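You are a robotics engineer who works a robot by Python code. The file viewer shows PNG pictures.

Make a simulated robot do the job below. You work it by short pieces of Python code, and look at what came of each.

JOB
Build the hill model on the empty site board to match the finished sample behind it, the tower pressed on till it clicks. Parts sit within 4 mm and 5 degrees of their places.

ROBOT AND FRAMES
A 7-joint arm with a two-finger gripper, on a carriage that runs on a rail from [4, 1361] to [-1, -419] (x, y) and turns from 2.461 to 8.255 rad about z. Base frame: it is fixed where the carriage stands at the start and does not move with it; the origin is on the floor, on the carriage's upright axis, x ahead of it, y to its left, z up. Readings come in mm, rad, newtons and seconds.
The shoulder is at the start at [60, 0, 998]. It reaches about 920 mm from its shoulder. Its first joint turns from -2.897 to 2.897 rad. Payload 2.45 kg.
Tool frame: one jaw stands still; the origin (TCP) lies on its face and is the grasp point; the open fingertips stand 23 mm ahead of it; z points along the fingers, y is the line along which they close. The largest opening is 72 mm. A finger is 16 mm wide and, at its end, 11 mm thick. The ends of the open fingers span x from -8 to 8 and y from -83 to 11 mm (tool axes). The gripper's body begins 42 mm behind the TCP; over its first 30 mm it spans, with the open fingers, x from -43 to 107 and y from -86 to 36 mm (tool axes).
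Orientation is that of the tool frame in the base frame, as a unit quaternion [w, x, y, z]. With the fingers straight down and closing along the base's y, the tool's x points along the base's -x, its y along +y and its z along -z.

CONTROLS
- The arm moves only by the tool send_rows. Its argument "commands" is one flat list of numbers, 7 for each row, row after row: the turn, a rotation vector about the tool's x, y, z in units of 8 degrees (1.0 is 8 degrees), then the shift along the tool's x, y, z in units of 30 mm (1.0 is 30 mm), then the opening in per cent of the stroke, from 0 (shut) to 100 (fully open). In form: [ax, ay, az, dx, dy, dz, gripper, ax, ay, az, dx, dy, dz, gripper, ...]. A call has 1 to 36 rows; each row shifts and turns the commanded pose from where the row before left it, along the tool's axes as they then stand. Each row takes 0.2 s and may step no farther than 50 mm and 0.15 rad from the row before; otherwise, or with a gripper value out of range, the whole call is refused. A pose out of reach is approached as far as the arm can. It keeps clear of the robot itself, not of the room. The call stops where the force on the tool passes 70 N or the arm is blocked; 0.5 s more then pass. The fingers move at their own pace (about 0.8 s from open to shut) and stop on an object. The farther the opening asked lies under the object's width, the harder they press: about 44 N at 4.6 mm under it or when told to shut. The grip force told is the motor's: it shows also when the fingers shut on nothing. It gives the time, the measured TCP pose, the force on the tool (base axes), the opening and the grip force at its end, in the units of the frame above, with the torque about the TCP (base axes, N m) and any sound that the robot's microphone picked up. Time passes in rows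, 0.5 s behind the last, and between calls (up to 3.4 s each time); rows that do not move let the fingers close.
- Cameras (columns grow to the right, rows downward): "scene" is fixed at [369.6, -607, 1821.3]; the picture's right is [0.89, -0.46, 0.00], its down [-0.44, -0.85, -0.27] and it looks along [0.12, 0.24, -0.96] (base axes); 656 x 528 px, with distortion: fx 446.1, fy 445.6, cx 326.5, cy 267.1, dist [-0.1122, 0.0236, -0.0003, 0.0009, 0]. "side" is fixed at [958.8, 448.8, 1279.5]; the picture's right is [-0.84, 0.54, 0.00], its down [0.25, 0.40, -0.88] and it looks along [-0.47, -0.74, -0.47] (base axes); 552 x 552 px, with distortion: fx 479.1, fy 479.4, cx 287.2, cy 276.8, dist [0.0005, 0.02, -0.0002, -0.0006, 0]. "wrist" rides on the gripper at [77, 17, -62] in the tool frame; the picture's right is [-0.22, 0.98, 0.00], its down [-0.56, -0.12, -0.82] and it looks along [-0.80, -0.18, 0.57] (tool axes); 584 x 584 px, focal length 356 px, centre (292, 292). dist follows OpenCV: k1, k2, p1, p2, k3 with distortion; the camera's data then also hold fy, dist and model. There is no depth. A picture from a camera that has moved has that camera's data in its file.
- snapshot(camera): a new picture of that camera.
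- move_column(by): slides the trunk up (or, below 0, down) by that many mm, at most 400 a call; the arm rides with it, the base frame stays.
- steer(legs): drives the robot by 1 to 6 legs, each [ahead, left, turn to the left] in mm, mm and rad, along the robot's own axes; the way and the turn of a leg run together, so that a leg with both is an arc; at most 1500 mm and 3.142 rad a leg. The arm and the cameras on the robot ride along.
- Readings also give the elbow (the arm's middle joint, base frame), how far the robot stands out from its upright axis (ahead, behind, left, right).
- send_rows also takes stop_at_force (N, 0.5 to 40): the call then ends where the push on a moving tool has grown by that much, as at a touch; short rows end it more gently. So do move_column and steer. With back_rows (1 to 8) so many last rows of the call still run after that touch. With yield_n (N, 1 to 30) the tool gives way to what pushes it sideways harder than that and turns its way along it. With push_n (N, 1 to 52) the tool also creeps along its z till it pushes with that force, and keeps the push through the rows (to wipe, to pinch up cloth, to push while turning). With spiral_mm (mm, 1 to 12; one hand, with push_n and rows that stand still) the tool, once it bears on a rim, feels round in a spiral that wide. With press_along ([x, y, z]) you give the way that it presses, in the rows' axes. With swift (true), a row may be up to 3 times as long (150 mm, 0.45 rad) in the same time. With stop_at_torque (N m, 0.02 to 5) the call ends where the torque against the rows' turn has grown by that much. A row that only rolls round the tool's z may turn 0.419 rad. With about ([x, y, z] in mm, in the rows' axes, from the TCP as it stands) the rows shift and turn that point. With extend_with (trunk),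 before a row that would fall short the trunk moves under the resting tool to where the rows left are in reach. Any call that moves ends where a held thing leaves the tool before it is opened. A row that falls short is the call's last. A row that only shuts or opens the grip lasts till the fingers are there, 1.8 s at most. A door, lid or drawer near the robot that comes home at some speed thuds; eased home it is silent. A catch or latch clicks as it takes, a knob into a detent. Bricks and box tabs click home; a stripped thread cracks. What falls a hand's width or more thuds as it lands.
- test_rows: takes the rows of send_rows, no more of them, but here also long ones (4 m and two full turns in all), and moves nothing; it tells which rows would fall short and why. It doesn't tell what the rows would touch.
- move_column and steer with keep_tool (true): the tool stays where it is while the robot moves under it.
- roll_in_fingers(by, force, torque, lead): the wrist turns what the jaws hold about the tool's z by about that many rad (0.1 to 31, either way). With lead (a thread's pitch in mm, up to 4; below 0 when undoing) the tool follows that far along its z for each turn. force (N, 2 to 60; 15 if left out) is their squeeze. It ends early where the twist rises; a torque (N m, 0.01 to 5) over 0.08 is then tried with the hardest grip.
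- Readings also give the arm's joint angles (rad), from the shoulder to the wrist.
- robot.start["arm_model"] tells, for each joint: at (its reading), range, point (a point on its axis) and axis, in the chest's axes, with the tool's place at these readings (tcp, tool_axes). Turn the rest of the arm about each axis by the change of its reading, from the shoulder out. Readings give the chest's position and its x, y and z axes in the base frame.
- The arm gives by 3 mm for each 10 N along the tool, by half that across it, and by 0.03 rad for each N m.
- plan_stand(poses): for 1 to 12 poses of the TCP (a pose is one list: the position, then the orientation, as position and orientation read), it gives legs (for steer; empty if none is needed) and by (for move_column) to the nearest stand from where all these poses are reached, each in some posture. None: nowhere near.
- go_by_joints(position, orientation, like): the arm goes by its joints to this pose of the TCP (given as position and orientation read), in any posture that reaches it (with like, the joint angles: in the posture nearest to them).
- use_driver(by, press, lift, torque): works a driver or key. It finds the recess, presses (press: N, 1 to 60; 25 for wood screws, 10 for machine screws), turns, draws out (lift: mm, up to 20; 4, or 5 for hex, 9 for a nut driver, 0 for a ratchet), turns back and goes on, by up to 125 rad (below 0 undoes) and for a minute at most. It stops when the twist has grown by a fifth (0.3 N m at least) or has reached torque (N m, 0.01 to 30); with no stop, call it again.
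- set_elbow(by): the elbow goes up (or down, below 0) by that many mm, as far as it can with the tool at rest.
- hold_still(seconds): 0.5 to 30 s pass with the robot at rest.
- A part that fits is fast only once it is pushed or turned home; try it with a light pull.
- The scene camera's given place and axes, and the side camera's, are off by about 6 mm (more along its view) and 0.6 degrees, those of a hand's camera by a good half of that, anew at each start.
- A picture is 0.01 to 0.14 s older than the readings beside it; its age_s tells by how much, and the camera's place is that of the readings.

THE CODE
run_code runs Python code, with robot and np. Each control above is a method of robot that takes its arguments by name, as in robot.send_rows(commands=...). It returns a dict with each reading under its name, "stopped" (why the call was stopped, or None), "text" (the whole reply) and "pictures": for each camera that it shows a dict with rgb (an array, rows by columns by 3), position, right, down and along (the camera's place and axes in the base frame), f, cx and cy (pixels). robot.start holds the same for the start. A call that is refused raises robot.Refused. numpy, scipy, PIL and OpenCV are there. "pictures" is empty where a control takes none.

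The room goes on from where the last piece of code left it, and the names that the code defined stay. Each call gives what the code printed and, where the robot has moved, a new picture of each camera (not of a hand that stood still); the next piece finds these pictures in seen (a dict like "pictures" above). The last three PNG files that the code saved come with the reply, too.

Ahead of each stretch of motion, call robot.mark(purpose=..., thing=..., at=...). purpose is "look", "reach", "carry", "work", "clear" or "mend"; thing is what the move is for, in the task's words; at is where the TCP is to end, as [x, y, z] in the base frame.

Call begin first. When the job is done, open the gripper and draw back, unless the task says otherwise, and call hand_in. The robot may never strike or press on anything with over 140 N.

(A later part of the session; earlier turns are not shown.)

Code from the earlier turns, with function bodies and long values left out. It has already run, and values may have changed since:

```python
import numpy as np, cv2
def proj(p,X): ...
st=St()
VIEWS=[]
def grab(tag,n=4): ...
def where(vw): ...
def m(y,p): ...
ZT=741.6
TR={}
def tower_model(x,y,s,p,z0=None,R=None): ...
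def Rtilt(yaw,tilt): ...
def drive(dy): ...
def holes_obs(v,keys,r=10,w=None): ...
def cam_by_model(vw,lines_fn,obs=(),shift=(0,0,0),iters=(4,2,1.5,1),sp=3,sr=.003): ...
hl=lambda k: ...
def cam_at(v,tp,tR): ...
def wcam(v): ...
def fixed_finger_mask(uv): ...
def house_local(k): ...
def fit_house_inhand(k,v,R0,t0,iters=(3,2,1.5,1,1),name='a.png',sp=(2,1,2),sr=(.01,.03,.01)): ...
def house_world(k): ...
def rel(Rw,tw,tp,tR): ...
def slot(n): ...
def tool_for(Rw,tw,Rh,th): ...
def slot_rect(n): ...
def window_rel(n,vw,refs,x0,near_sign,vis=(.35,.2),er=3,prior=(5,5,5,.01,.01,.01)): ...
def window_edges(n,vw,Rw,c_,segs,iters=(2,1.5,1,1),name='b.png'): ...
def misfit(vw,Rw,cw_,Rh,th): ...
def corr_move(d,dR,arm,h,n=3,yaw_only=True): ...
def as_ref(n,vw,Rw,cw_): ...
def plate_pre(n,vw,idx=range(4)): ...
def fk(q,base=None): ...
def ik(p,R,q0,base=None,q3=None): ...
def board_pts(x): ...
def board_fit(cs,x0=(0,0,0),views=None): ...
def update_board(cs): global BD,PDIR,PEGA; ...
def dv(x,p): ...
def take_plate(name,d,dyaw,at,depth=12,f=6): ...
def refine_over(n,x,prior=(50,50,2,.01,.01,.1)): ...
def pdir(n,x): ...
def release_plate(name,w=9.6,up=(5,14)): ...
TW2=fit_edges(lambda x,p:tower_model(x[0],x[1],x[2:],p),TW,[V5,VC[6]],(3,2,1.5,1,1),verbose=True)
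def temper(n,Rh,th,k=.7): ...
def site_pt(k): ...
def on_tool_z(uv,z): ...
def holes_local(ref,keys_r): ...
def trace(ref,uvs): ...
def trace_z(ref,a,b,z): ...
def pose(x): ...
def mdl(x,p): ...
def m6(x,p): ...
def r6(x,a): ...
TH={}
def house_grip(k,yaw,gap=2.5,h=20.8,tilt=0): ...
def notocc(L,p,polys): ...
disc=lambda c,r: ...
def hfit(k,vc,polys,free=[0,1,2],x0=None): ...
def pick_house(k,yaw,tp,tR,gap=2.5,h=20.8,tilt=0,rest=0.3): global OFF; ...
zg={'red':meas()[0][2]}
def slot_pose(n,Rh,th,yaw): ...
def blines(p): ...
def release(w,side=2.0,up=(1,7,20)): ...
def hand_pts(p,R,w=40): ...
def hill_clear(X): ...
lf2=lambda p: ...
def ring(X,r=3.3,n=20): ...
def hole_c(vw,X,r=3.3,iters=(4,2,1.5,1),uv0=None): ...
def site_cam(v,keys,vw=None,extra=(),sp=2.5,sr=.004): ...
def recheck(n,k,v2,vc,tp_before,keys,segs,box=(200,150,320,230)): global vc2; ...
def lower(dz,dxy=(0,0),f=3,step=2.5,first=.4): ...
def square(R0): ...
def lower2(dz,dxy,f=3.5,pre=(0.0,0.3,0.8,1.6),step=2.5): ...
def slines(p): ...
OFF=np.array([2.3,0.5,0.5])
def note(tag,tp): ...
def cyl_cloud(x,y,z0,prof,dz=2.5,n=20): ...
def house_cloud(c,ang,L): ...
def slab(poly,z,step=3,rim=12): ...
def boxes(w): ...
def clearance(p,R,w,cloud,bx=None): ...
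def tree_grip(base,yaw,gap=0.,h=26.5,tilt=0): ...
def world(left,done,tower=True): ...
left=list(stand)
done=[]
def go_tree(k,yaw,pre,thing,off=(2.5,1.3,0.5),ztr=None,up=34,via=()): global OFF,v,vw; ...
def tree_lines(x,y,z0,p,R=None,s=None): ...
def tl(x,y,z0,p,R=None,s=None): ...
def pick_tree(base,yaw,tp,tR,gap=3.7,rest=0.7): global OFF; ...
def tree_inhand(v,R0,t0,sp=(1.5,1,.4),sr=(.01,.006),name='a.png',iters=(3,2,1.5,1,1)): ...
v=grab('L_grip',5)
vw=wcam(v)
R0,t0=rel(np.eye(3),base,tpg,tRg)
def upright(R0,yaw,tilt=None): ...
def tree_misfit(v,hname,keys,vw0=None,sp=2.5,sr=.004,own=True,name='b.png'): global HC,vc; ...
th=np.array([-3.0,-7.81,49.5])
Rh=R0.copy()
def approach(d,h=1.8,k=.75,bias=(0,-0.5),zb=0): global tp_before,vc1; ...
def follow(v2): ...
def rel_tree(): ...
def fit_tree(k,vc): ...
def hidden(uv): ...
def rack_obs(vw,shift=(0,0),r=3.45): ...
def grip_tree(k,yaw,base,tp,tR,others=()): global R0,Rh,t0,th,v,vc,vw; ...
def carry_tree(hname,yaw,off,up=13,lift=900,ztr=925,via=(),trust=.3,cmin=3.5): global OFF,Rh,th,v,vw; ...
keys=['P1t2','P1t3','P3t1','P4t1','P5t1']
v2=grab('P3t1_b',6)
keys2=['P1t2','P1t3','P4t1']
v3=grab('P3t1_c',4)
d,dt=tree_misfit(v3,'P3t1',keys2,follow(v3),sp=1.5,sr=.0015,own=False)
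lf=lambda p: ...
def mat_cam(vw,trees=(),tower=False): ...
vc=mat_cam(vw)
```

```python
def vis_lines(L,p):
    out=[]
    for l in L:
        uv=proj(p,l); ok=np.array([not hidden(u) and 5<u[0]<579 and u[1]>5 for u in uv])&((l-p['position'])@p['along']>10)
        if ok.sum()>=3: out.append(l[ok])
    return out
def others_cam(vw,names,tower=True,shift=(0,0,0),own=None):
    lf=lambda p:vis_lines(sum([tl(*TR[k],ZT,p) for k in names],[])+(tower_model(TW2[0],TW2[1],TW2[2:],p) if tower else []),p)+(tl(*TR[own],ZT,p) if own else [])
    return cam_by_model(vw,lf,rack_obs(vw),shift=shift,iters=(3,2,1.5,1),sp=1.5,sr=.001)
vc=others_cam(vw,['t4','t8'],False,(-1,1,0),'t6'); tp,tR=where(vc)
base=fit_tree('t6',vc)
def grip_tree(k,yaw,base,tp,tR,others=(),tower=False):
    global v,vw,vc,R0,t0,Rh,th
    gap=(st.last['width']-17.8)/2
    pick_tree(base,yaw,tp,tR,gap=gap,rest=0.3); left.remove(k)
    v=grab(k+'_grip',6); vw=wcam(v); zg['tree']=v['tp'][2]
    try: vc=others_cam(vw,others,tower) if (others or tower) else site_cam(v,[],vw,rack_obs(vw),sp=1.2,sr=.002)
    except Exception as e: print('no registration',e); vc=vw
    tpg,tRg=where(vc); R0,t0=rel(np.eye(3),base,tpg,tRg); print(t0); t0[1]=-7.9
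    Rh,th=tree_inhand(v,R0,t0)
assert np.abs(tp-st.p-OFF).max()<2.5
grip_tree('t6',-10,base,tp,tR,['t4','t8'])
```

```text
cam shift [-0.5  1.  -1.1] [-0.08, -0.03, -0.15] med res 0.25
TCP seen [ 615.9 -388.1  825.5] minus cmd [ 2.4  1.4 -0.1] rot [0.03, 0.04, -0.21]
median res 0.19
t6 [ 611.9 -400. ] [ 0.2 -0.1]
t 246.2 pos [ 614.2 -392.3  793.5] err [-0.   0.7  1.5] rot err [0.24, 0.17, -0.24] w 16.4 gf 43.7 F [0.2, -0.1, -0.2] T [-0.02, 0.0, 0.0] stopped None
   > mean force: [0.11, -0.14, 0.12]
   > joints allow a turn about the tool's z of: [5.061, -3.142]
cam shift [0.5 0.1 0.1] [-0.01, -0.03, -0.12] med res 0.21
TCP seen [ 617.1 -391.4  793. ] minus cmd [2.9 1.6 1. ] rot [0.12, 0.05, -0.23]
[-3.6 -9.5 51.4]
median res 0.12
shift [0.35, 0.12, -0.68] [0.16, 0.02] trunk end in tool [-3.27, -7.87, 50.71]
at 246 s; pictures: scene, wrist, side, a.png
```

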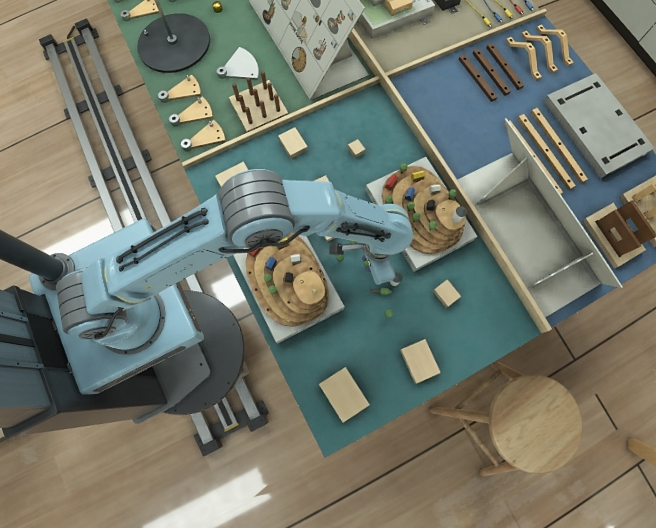

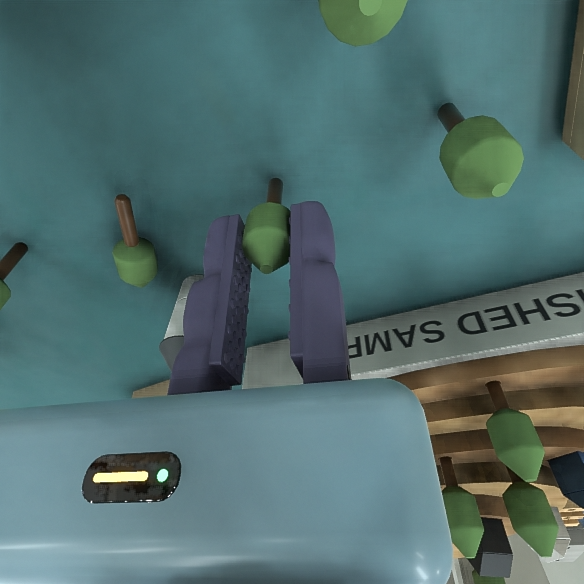

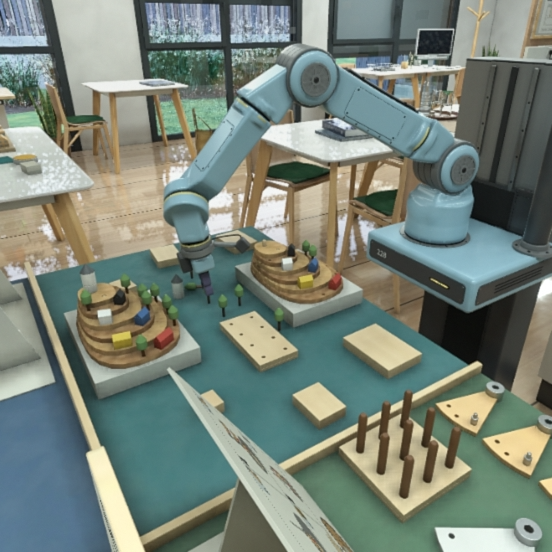

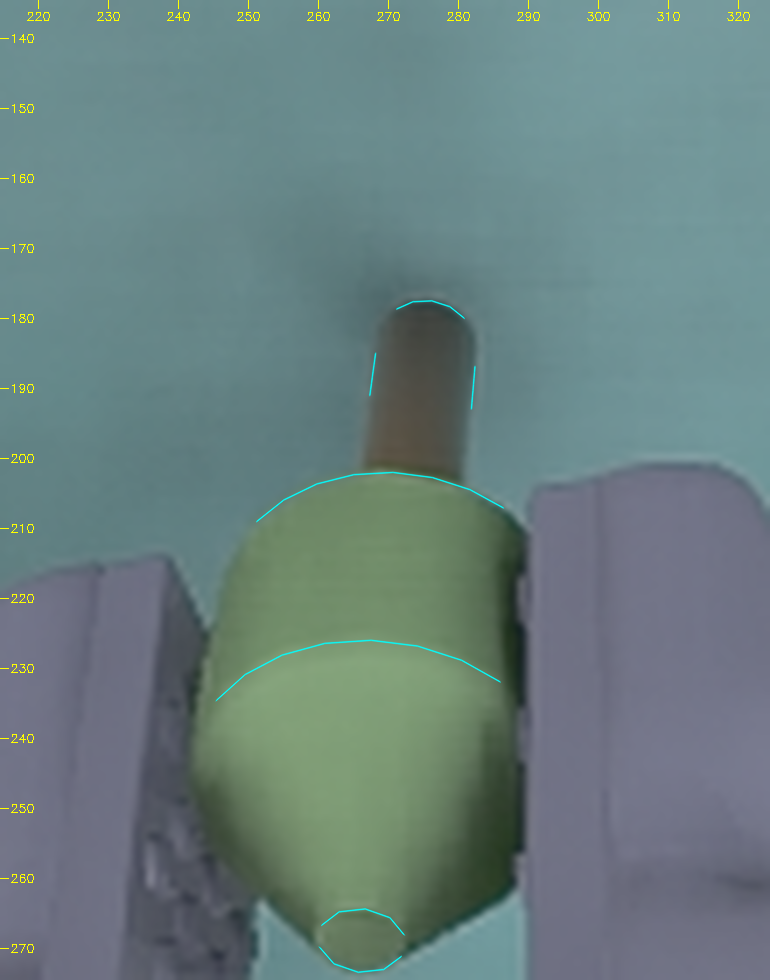

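```python
carry_tree('P1t4',5,(2.6,0.3,-1.0),lift=928,ztr=930)
```

```text
every row is in reach 17 [35, 38, 48, 65, 86, 97, 87, 58, 38, 29, 38, 38, 38, 30, 17, 12, 9]
t 250.0 pos [ 349.  -385.7  851.3] err [-0.8 -2.7  0. ] rot err [0.09, -0.01, -0.08] w 16.4 gf 44.1 F [0.2, 0.8, 0.5] T [0.06, -0.02, 0.02] stopped None
   > joints allow a turn about the tool's z of: [6.283, -3.316]
median res 0.22
shift [-0.01, -0.03, -0.04] [0.3, 0.03] trunk end in tool [-3.26, -8.08, 50.67]
at 250 s; pictures: scene, wrist, side, a.png
```

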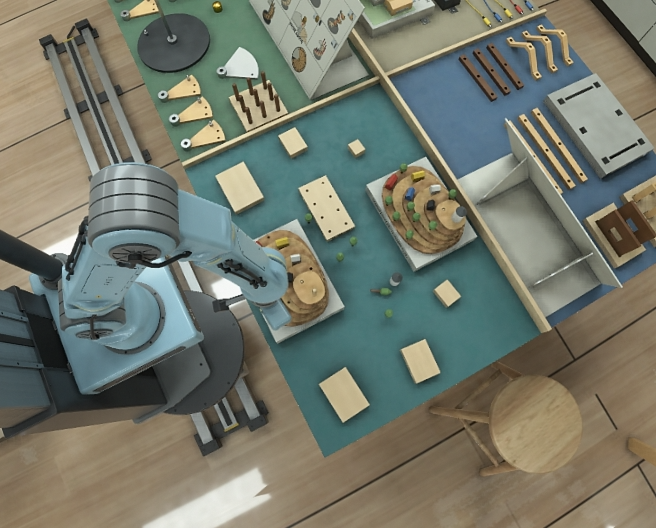

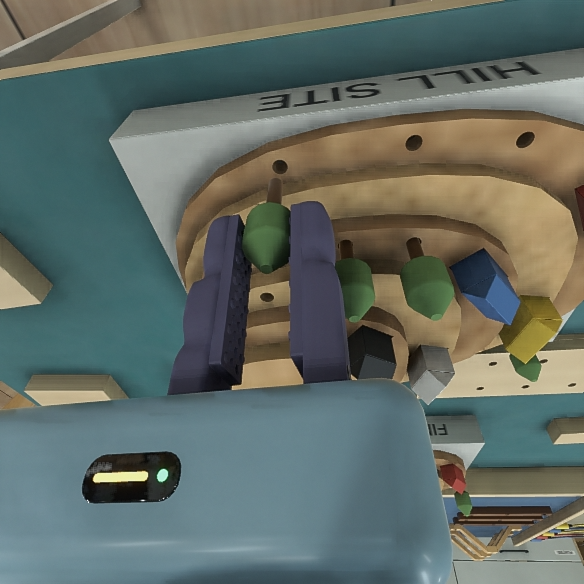

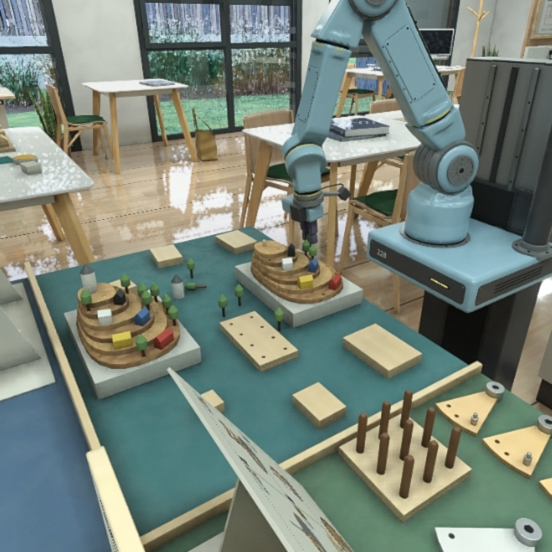

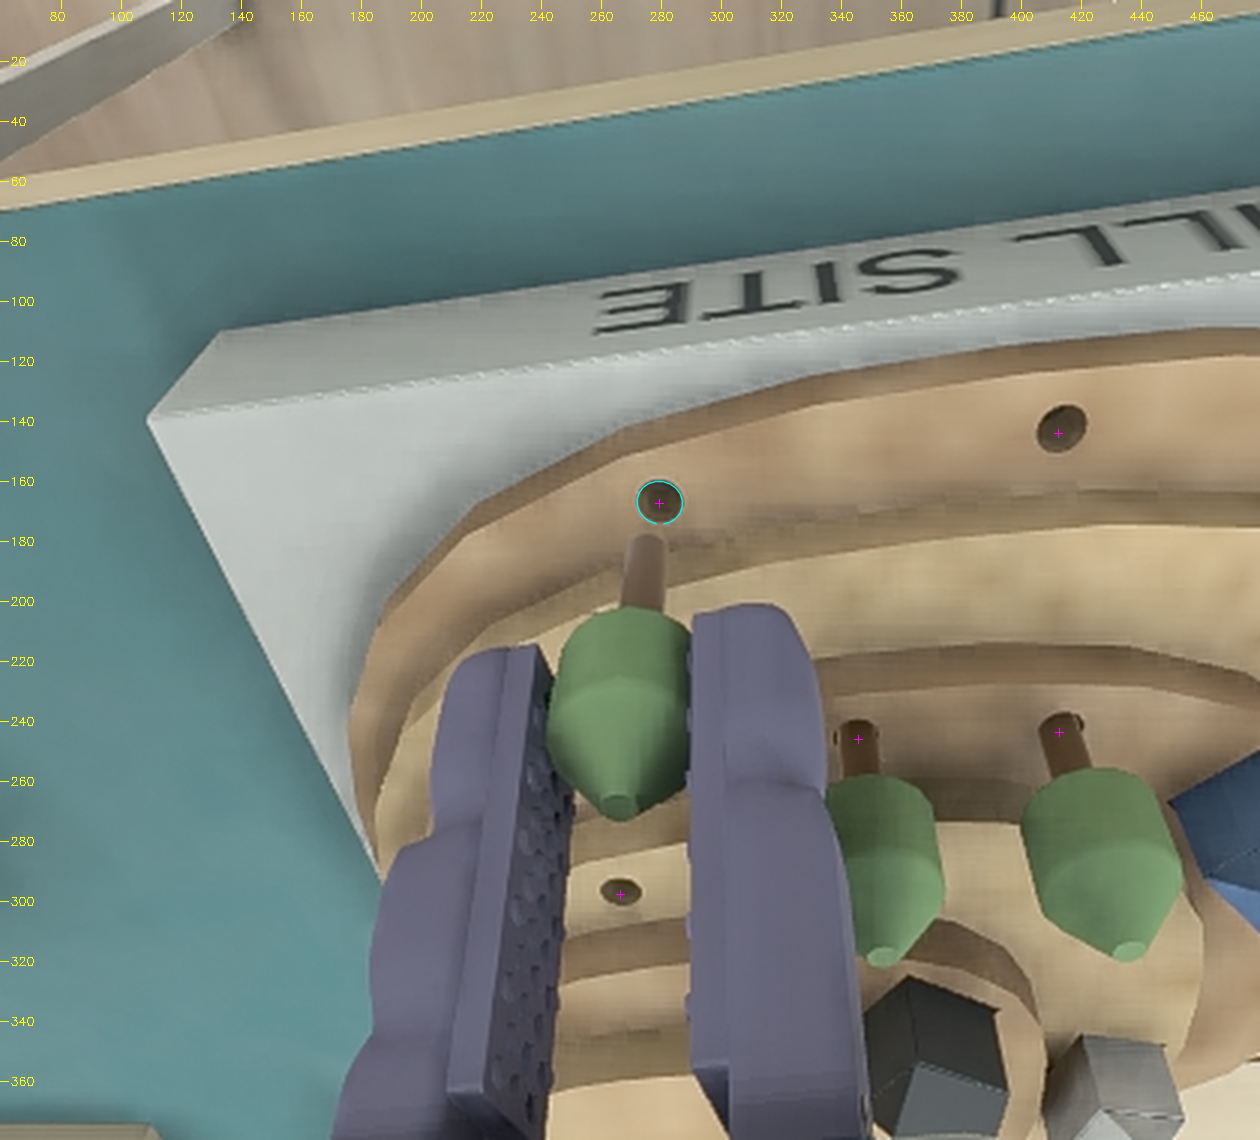

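```python
keys=['P1t2','P1t3','P1t4','P4t1']
d,dt=tree_misfit(v,'P1t4',keys,name='a.png')
assert np.abs(d[:2]).max()<2.5 and 9<-d[2]<17
r=approach(d,k=.85,bias=(0.2,-0.2))
v2=grab('P1t4_b',6)
keys2=['P1t2','P1t3','P4t1']
d,dt=tree_misfit(v2,'P1t4',keys2,follow(v2),sp=1.5,sr=.0015,own=False)
```

```text
P1t2 [-0.2  0. ] 3.29; P1t3 [-0.6  0.3] 3.3; P1t4 [-0.2  0.1] 3.28; P4t1 [-0.6  0.2] 3.27; 
reg [ 0.2 -0.3  0.2] [0.02, -0.03, 0.06] res [0.1, -0.3, -0.6, 0.7, 0.3, -0.3, -0.1, 0.1]
TCP seen [ 352.2 -383.8  851.2] minus cmd [ 2.4 -0.8 -0.1] rot [0.07, -0.03, 0.02]
hole [ 0.1 -0.2  0. ] 3.29
hole minus trunk end [0.32, 0.84, -13.88] tool axes [-0.39, 0.81] height by reading 12.8 lean [-0.  -0.1]
t 251.0 pos [ 349.2 -383.9  838.9] err [-1.1 -1.4 -0.3] rot err [0.09, -0.01, -0.08] w 16.4 gf 43.7 F [0.9, 0.1, -0.6] T [0.0, -0.03, 0.0] stopped None
   > joints allow a turn about the tool's z of: [6.109, -3.491]
P1t2 [-0.7  0.4] 3.29; P1t3 [-1.1  0.8] 3.29; P4t1 [-1.1  0.9] 3.25; 
reg [ 0.6 -0.8  0.5] [0.01, 0.0, 0.02] res [0.3, -0.2, -0.4, 0.6, 0.1, -0.1]
TCP seen [ 352.9 -382.7  839.3] minus cmd [ 2.7 -0.2  0.1] rot [0.07, -0.03, 0.05]
hole minus trunk end [-0.46, -0.19, -1.98] tool axes [0.48, -0.15] height by reading 0.4 lean [-0.  -0.1]
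at 251 s; pictures: scene, wrist, side, a.png, b.png
```

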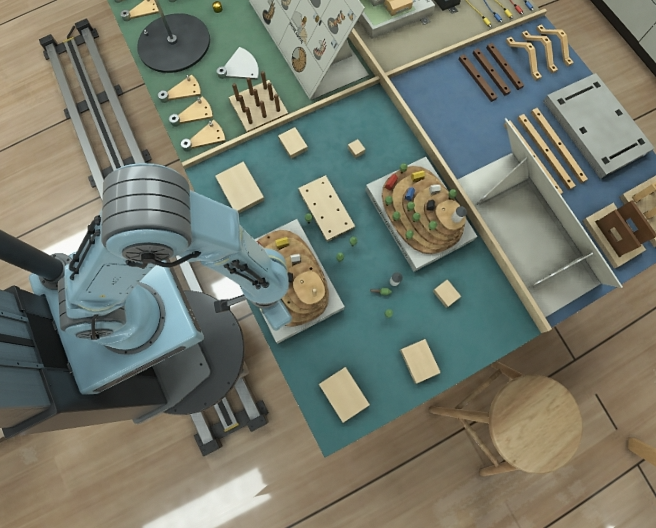

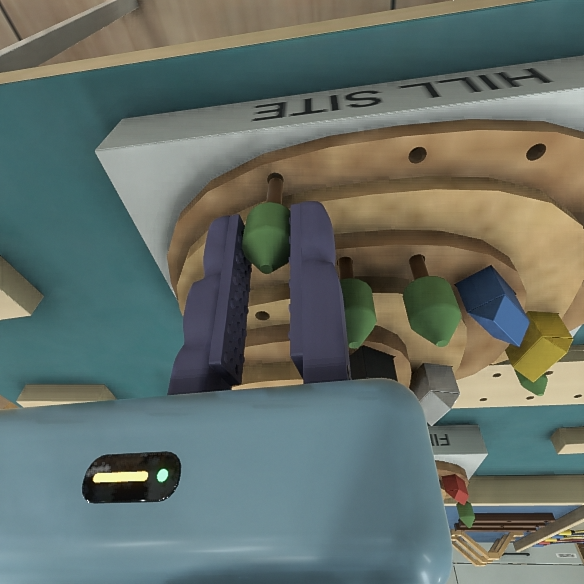

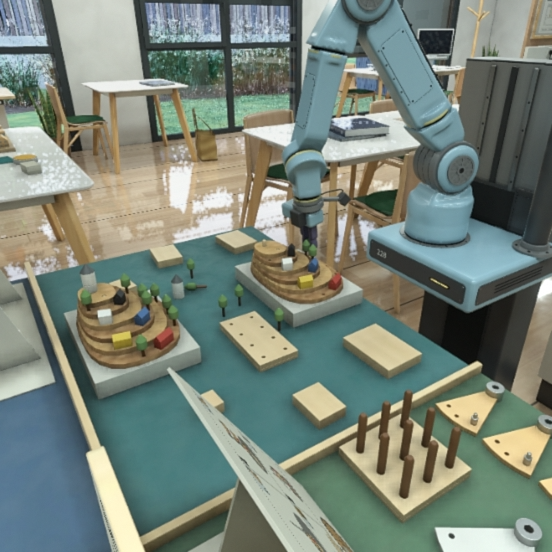

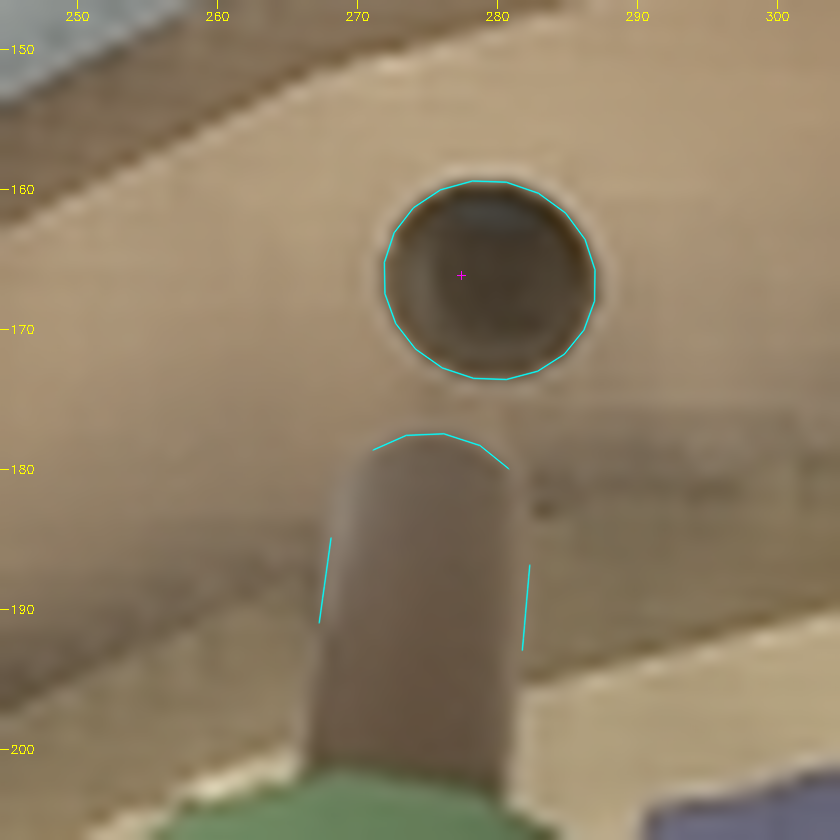

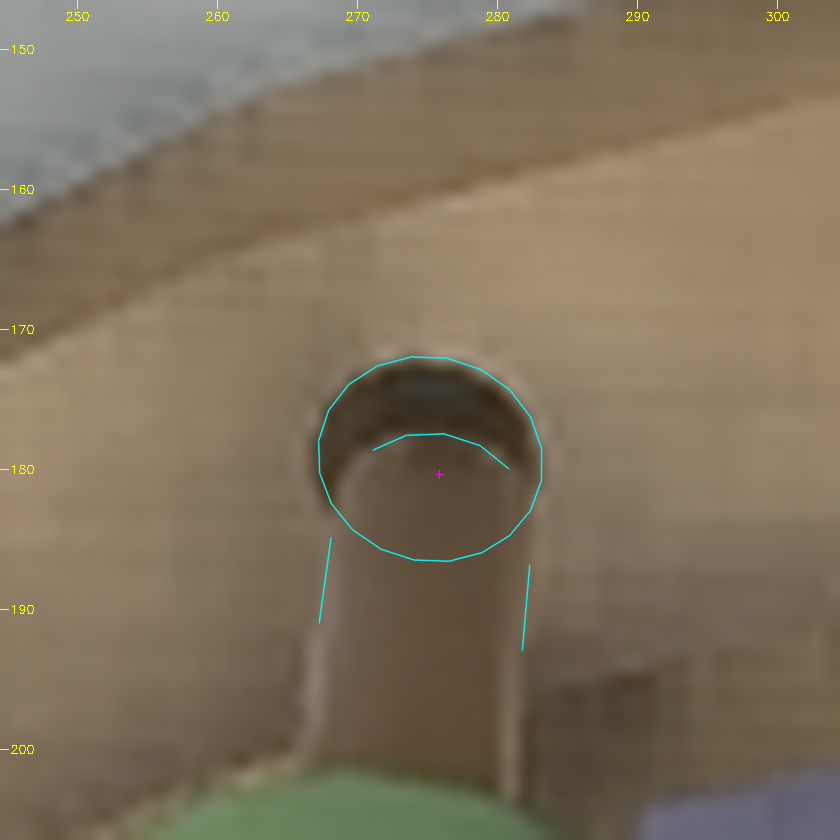

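```python
r=lower2(13,(0.2,-0.1),f=4,pre=(1.2,2.6,4.2),step=3)
v3=grab('P1t4_c',4)
d,dt=tree_misfit(v3,'P1t4',keys2,follow(v3),sp=1.5,sr=.0015,own=False)
```

```text
t 253.0 pos [ 350.5 -383.3  828.6] err [ 0.4 -0.7  0. ] rot err [0.09, -0.01, -0.08] w 16.4 gf 43.3 F [1.0, -0.1, 0.1] T [-0.01, 0.02, 0.0] stopped stopped in row 6: the force on the tool changed by as much as was asked; the commanded pose now lies on the row's line, as far along as the tool got
   > joints allow a turn about the tool's z of: [6.109, -3.491]
   > stopped in row 6: the force on the tool changed by as much as was asked; the commanded pose now lies on the row's line, as far along as the tool got
P1t2 [1.1 1.3] 3.3; P1t3 [0.7 1.5] 3.32; P4t1 [0.9 1.4] 3.25; 
reg [-1.  -1.5  0.1] [0.0, 0.01, 0.03] res [0.3, -0.3, -0.4, 0.6, 0.0, -0.1]
TCP seen [ 352.7 -382.8  828.5] minus cmd [ 2.6 -0.2 -0.1] rot [0.07, -0.02, 0.05]
hole minus trunk end [-0.22, -0.14, 8.73] tool axes [0.23, -0.12] height by reading -9.9 lean [-0.  -0.1]
at 253 s; pictures: scene, wrist, side, b.png
```

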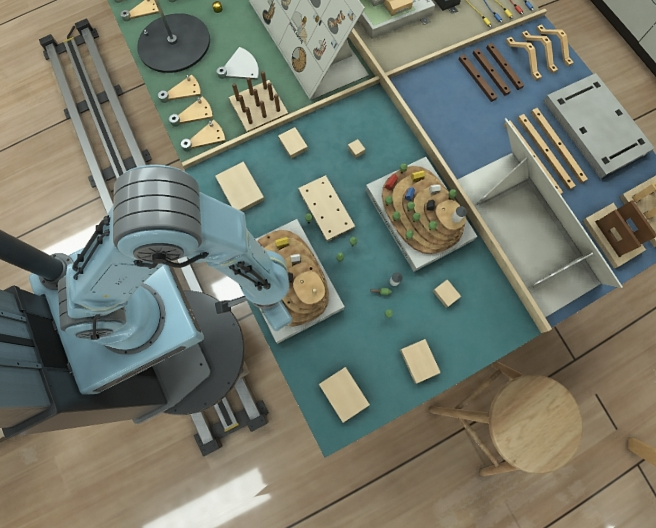

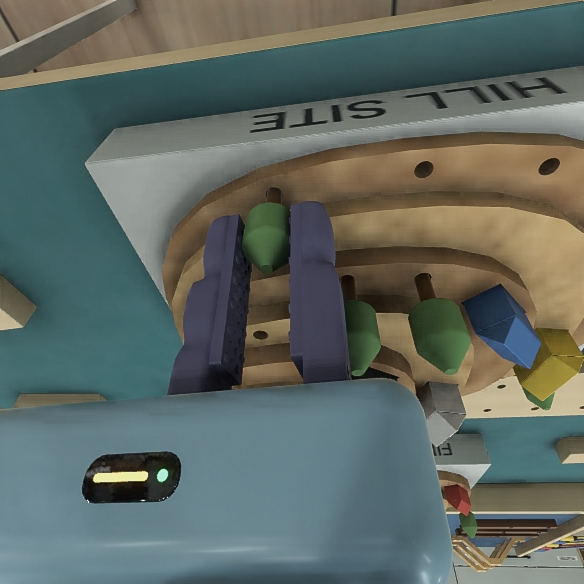

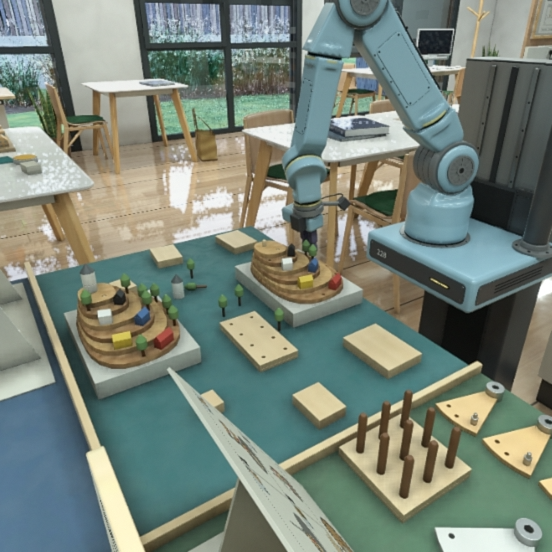

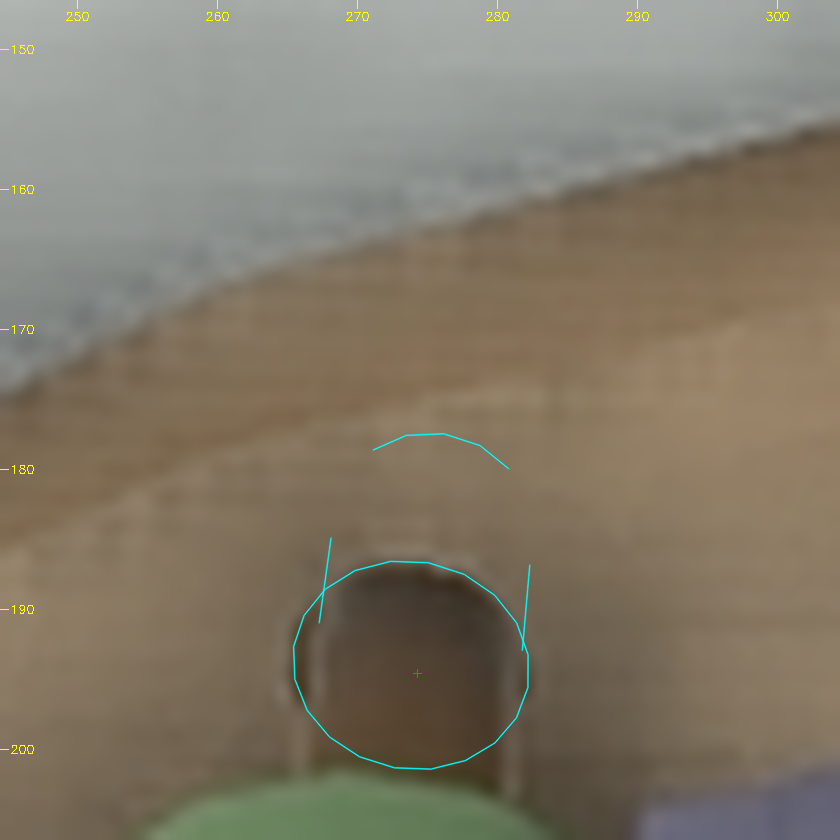

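```python
done.append('P1t4')
go_tree('t8',3,rel_tree(),'tree',off=(3.6,1.8,0.3),ztr=918)
vc=others_cam(vw,[],True,(0,0,0),'t8'); tp,tR=where(vc)
base=fit_tree('t8',vc)
```

```text
every row is in reach 15 [19, 28, 41, 46, 50, 38, 37, 52, 75, 85, 74, 53, 32, 19, 14]
t 254.9 pos [ 349.8 -381.3  870.8] err [-0.  -1.5  0.2] rot err [0.09, -0.01, -0.08] w 24.3 gf 0.0 F [0.0, 0.1, 1.5] T [-0.01, 0.01, 0.02] stopped None
   > joints allow a turn about the tool's z of: [6.283, -3.316]
t 258.2 pos [ 596.2 -519.7  825.4] err [ 0.6 -2.3 -0.2] rot err [0.21, 0.15, 0.09] w 24.3 gf 0.1 F [0.1, -0.3, -0.6] T [0.01, 0.0, -0.01] stopped None
   > joints allow a turn about the tool's z of: [5.411, -2.618]
cam shift [ 0.1  0.2 -1.2] [0.04, -0.02, -0.01] med res 0.17
TCP seen [ 599.1 -516.8  824.6] minus cmd [ 3.5  0.6 -0.9] rot [0.15, 0.06, 0.03]
median res 0.18
t8 [ 596.7 -528.1] [-0. -0.]
at 258 s; pictures: scene, wrist, side, a.png
```

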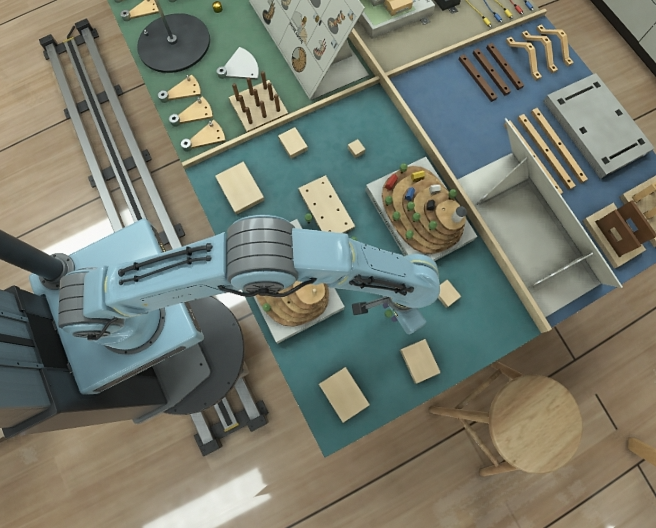

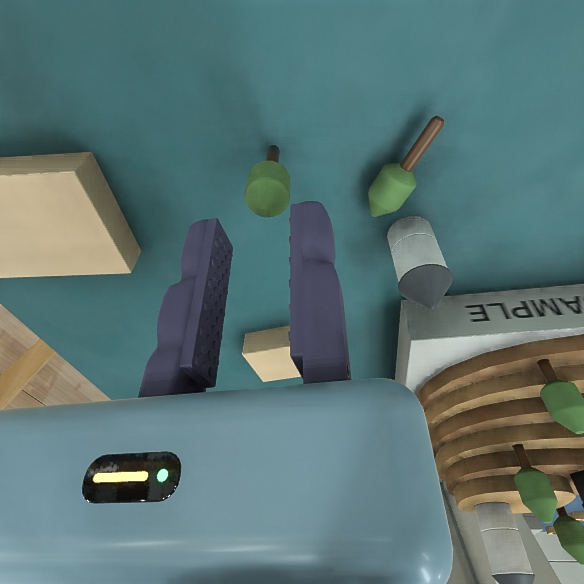

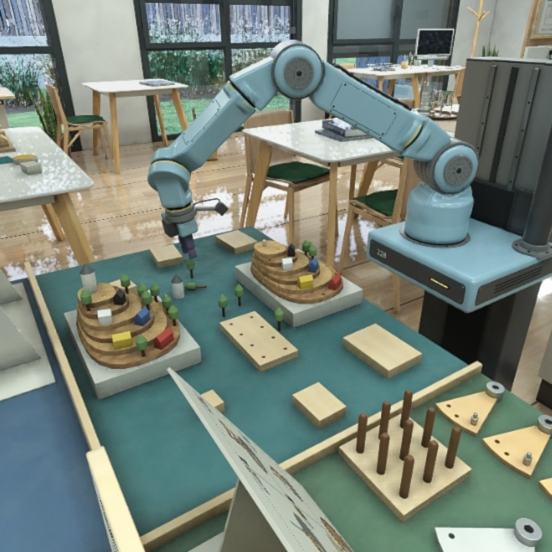

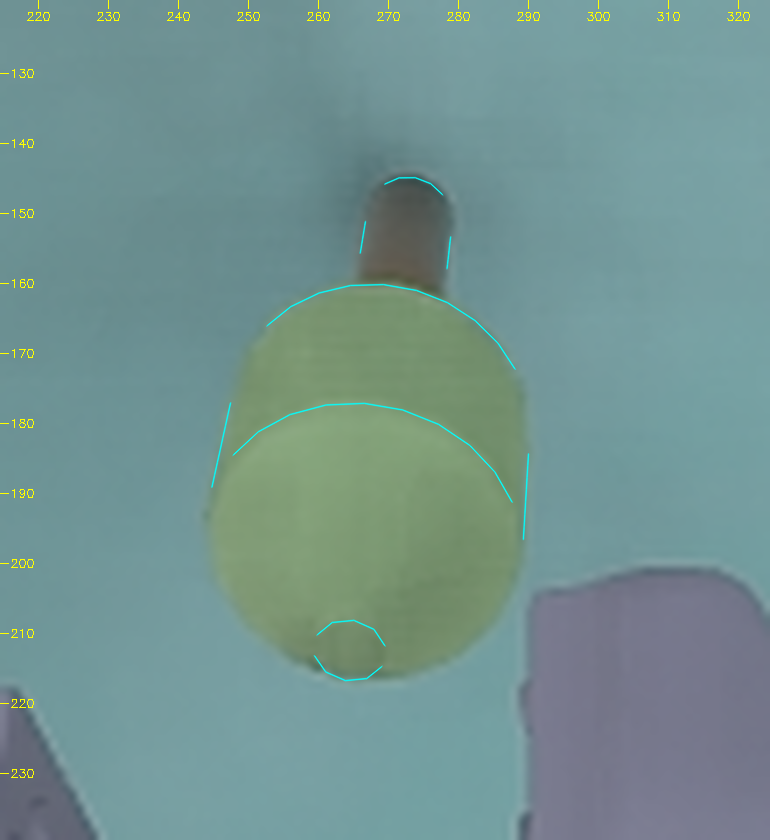

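```python
VL=[vc]
grip_tree('t8',3,base,tp+[0,-.0,.5],tR,[],True); VL.append(vc)
```

```text
t 260.8 pos [ 595.2 -519.8  791.8] err [-0.7 -0.4 -0.5] rot err [0.51, 0.19, -0.03] w 15.9 gf 44.2 F [-0.6, -0.3, -0.3] T [-0.01, 0.02, 0.0] stopped None
   > mean force: [-0.02, 0.03, 0.12]
   > joints allow a turn about the tool's z of: [5.411, -2.618]
cam shift [-1.1 -0.3  0.3] [0.0, -0.01, 0.0] med res 0.14
TCP seen [ 597.4 -519.   792.3] minus cmd [ 1.5  0.5 -0. ] rot [0.26, 0.09, -0.01]
[-5.9 -9.2 50.3]
median res 0.11
shift [2.09, 0.08, -1.58] [0.04, 0.07] trunk end in tool [-3.74, -7.84, 48.77]
at 261 s; pictures: scene, wrist, side, a.png
```

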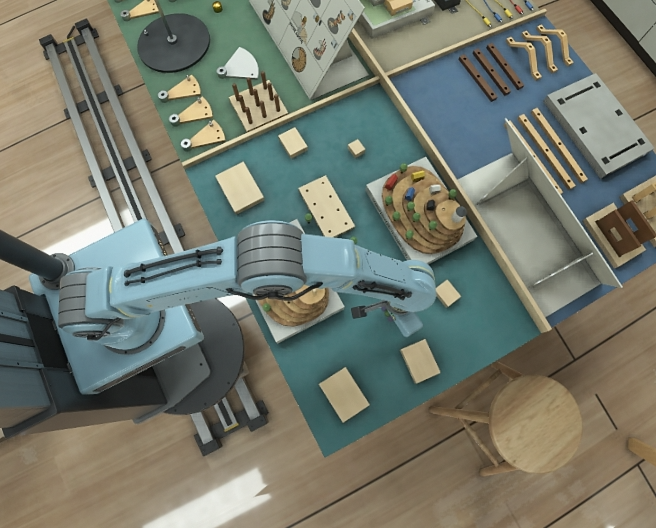

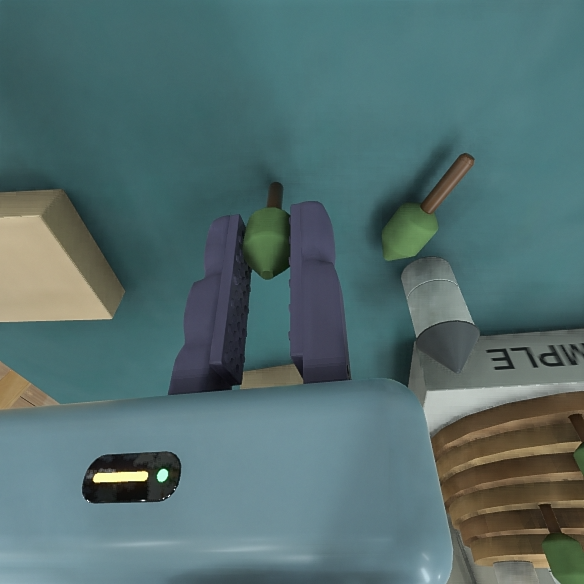

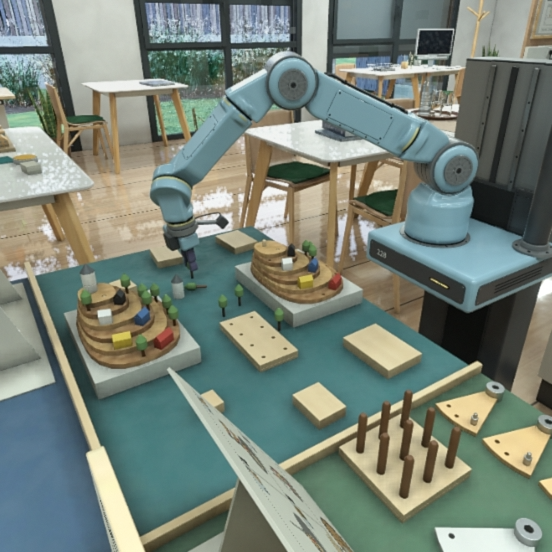

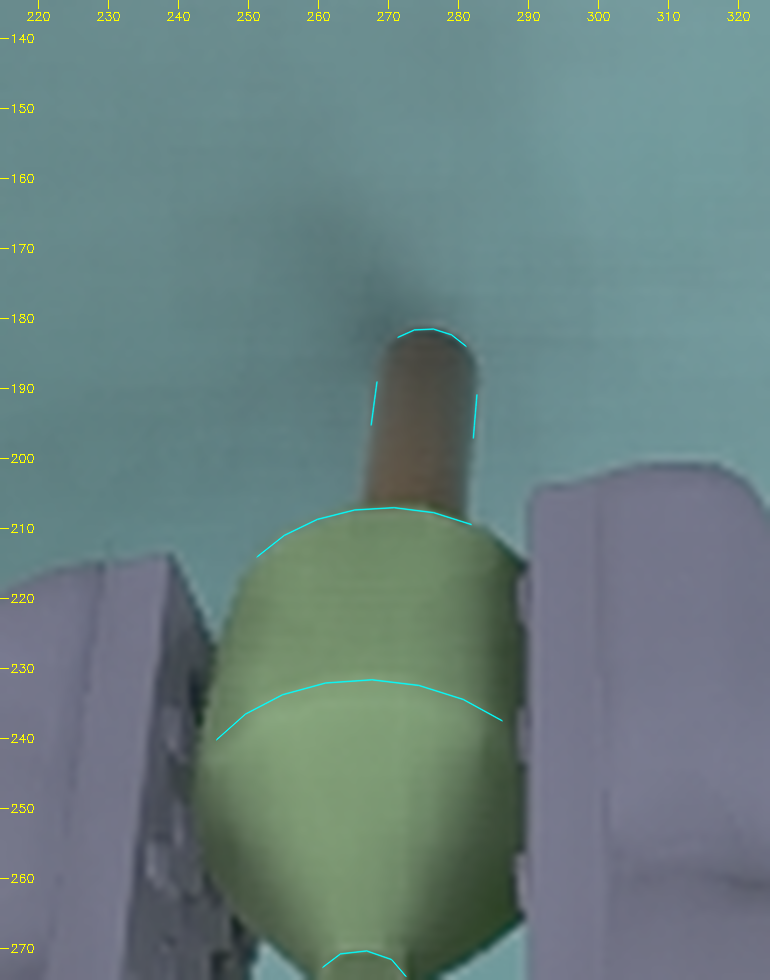

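```python
for tag in ('L_grip','t2_grip','t6_grip','t8_grip'):
    w=[p for p in VIEWS if p['tag']==tag][-1]; print(tag,end=' '); a_,b_=tree_inhand(w,R0,np.array([-3.3,-7.9,49.8]),sp=(5,2,5),sr=(.005,.003),name=None)
th=np.array([th[0]-.2,th[1],th[2]+.3]) if abs(b_[2]-th[2])<.6 else b_
print(th)
carry_tree('P1t3',0,(2.5,-0.4,-0.3),lift=928,ztr=932)
```

```text
L_grip median res 0.18
shift [0.47, 0.17, -0.35] [0.1, -0.18] trunk end in tool [-2.94, -7.78, 49.43]
t2_grip median res 0.25
shift [0.51, -0.04, -0.75] [0.21, 0.13] trunk end in tool [-2.72, -8.07, 49.06]
t6_grip median res 0.1
shift [0.16, 0.11, 0.75] [0.08, -0.03] trunk end in tool [-3.16, -7.84, 50.55]
t8_grip median res 0.09
shift [-0.35, 0.12, -1.17] [0.06, 0.02] trunk end in tool [-3.64, -7.82, 48.63]
[-3.9 -7.8 49.1]
every row is in reach 18 [42, 55, 64, 84, 105, 120, 108, 76, 49, 30, 39, 36, 35, 37, 26, 20, 15, 12]
t 264.9 pos [ 347.1 -327.3  849.4] err [ 0.8 -0.3  0.4] rot err [0.05, -0.12, 0.21] w 15.9 gf 44.1 F [-0.4, -0.6, 0.0] T [-0.04, 0.03, 0.01] stopped None
   > joints allow a turn about the tool's z of: [5.934, -3.665]
median res 0.26
shift [0.08, -0.08, -0.18] [0.15, 0.08] trunk end in tool [-3.81, -8.0, 48.9]
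at 265 s; pictures: scene, wrist, side, a.png
```

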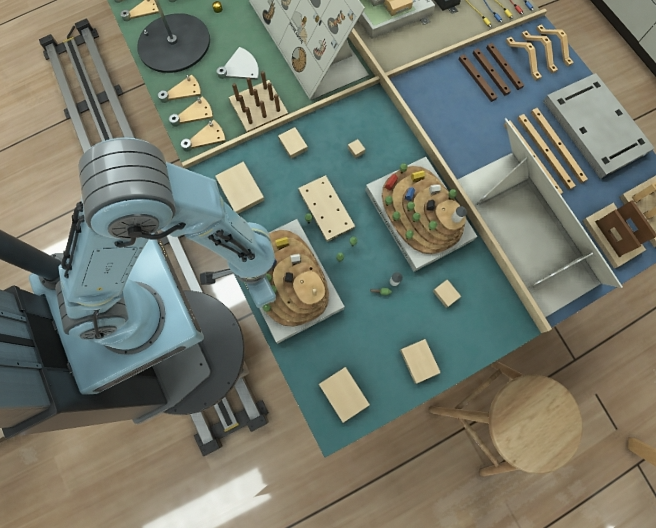

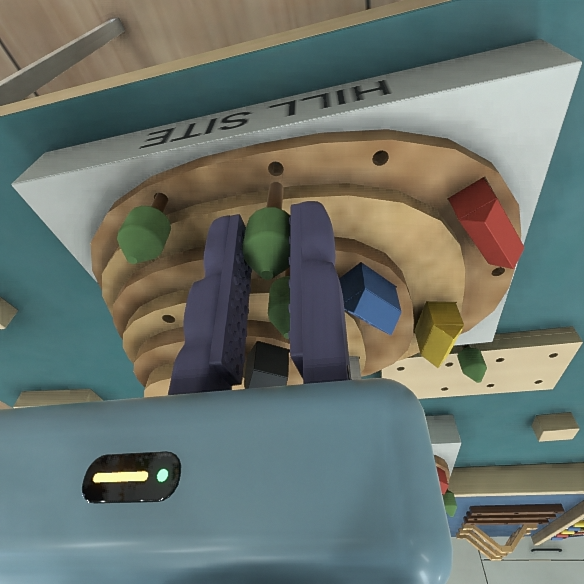

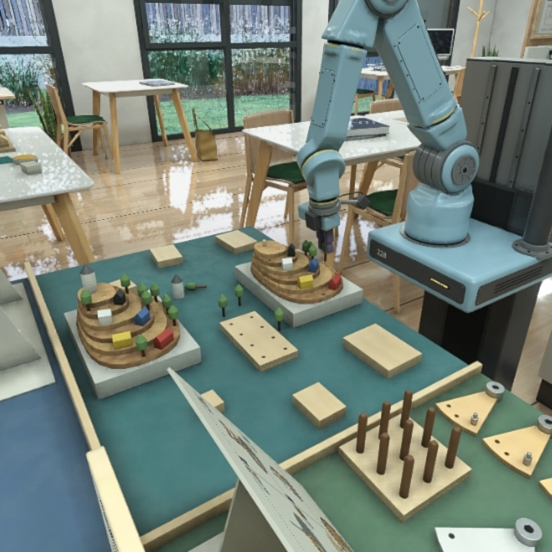

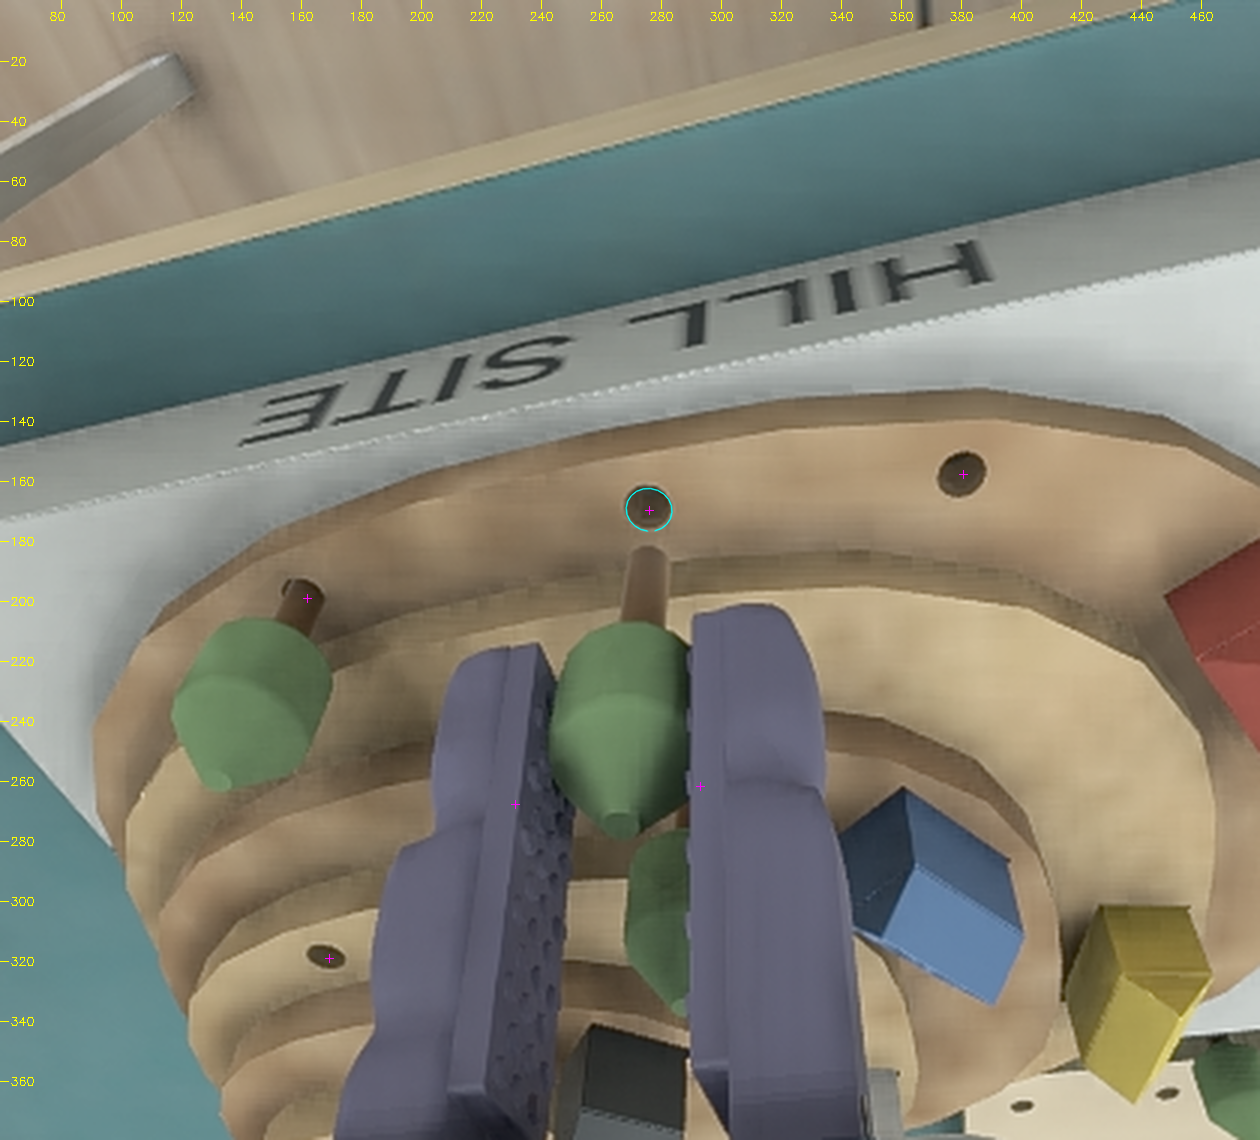

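```python
keys=['P1t2','P1t3','P4t1']
d,dt=tree_misfit(v,'P1t3',keys,name='a.png',sp=1.5,sr=.0015)
assert np.abs(d[:2]).max()<2.5 and 9<-d[2]<17
r=approach(d,k=.85,bias=(0.2,-0.2))
v2=grab('P1t3_b',6)
keys2=['P1t2','P4t1']
d,dt=tree_misfit(v2,'P1t3',keys2,follow(v2),sp=1.5,sr=.001,own=False)
```

```text
P1t2 [ 0.  -0.3] 3.3; P1t3 [-0.5 -0.1] 3.3; P4t1 [-0.6 -0.4] 3.23; 
reg [0.3 0.2 0. ] [-0.02, 0.01, 0.1] res [0.0, -0.7, -0.3, 0.4, 0.3, 0.1]
TCP seen [ 349.5 -326.4  849.2] minus cmd [3.2 0.6 0.2] rot [-0.0, -0.05, 0.2]
hole [-0.1  0.1  0. ] 3.3
hole minus trunk end [-0.94, -0.8, -13.51] tool axes [0.95, -0.8] height by reading 12.7 lean [-0.1  0. ]
t 265.8 pos [ 345.8 -329.5  837.5] err [ 0.1 -1.6  0.2] rot err [0.15, -0.0, 0.09] w 15.9 gf 43.5 F [-0.2, -0.6, 0.2] T [-0.01, 0.01, -0.01] stopped None
   > joints allow a turn about the tool's z of: [5.934, -3.665]
P1t2 [-0.3 -0.7] 3.31; P4t1 [-0.  -1.8] 3.24; 
reg [ 0.9  0.8 -0.9] [-0.01, -0.0, 0.02] res [-0.1, -0.2, 0.2, 0.2]
TCP seen [ 349.2 -327.8  836.4] minus cmd [ 3.5  0.1 -0.9] rot [-0.01, -0.05, 0.23]
hole minus trunk end [-0.58, 0.54, -0.72] tool axes [0.58, 0.54] height by reading 0.8 lean [-0.1  0. ]
at 266 s; pictures: scene, wrist, side, a.png, b.png
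```

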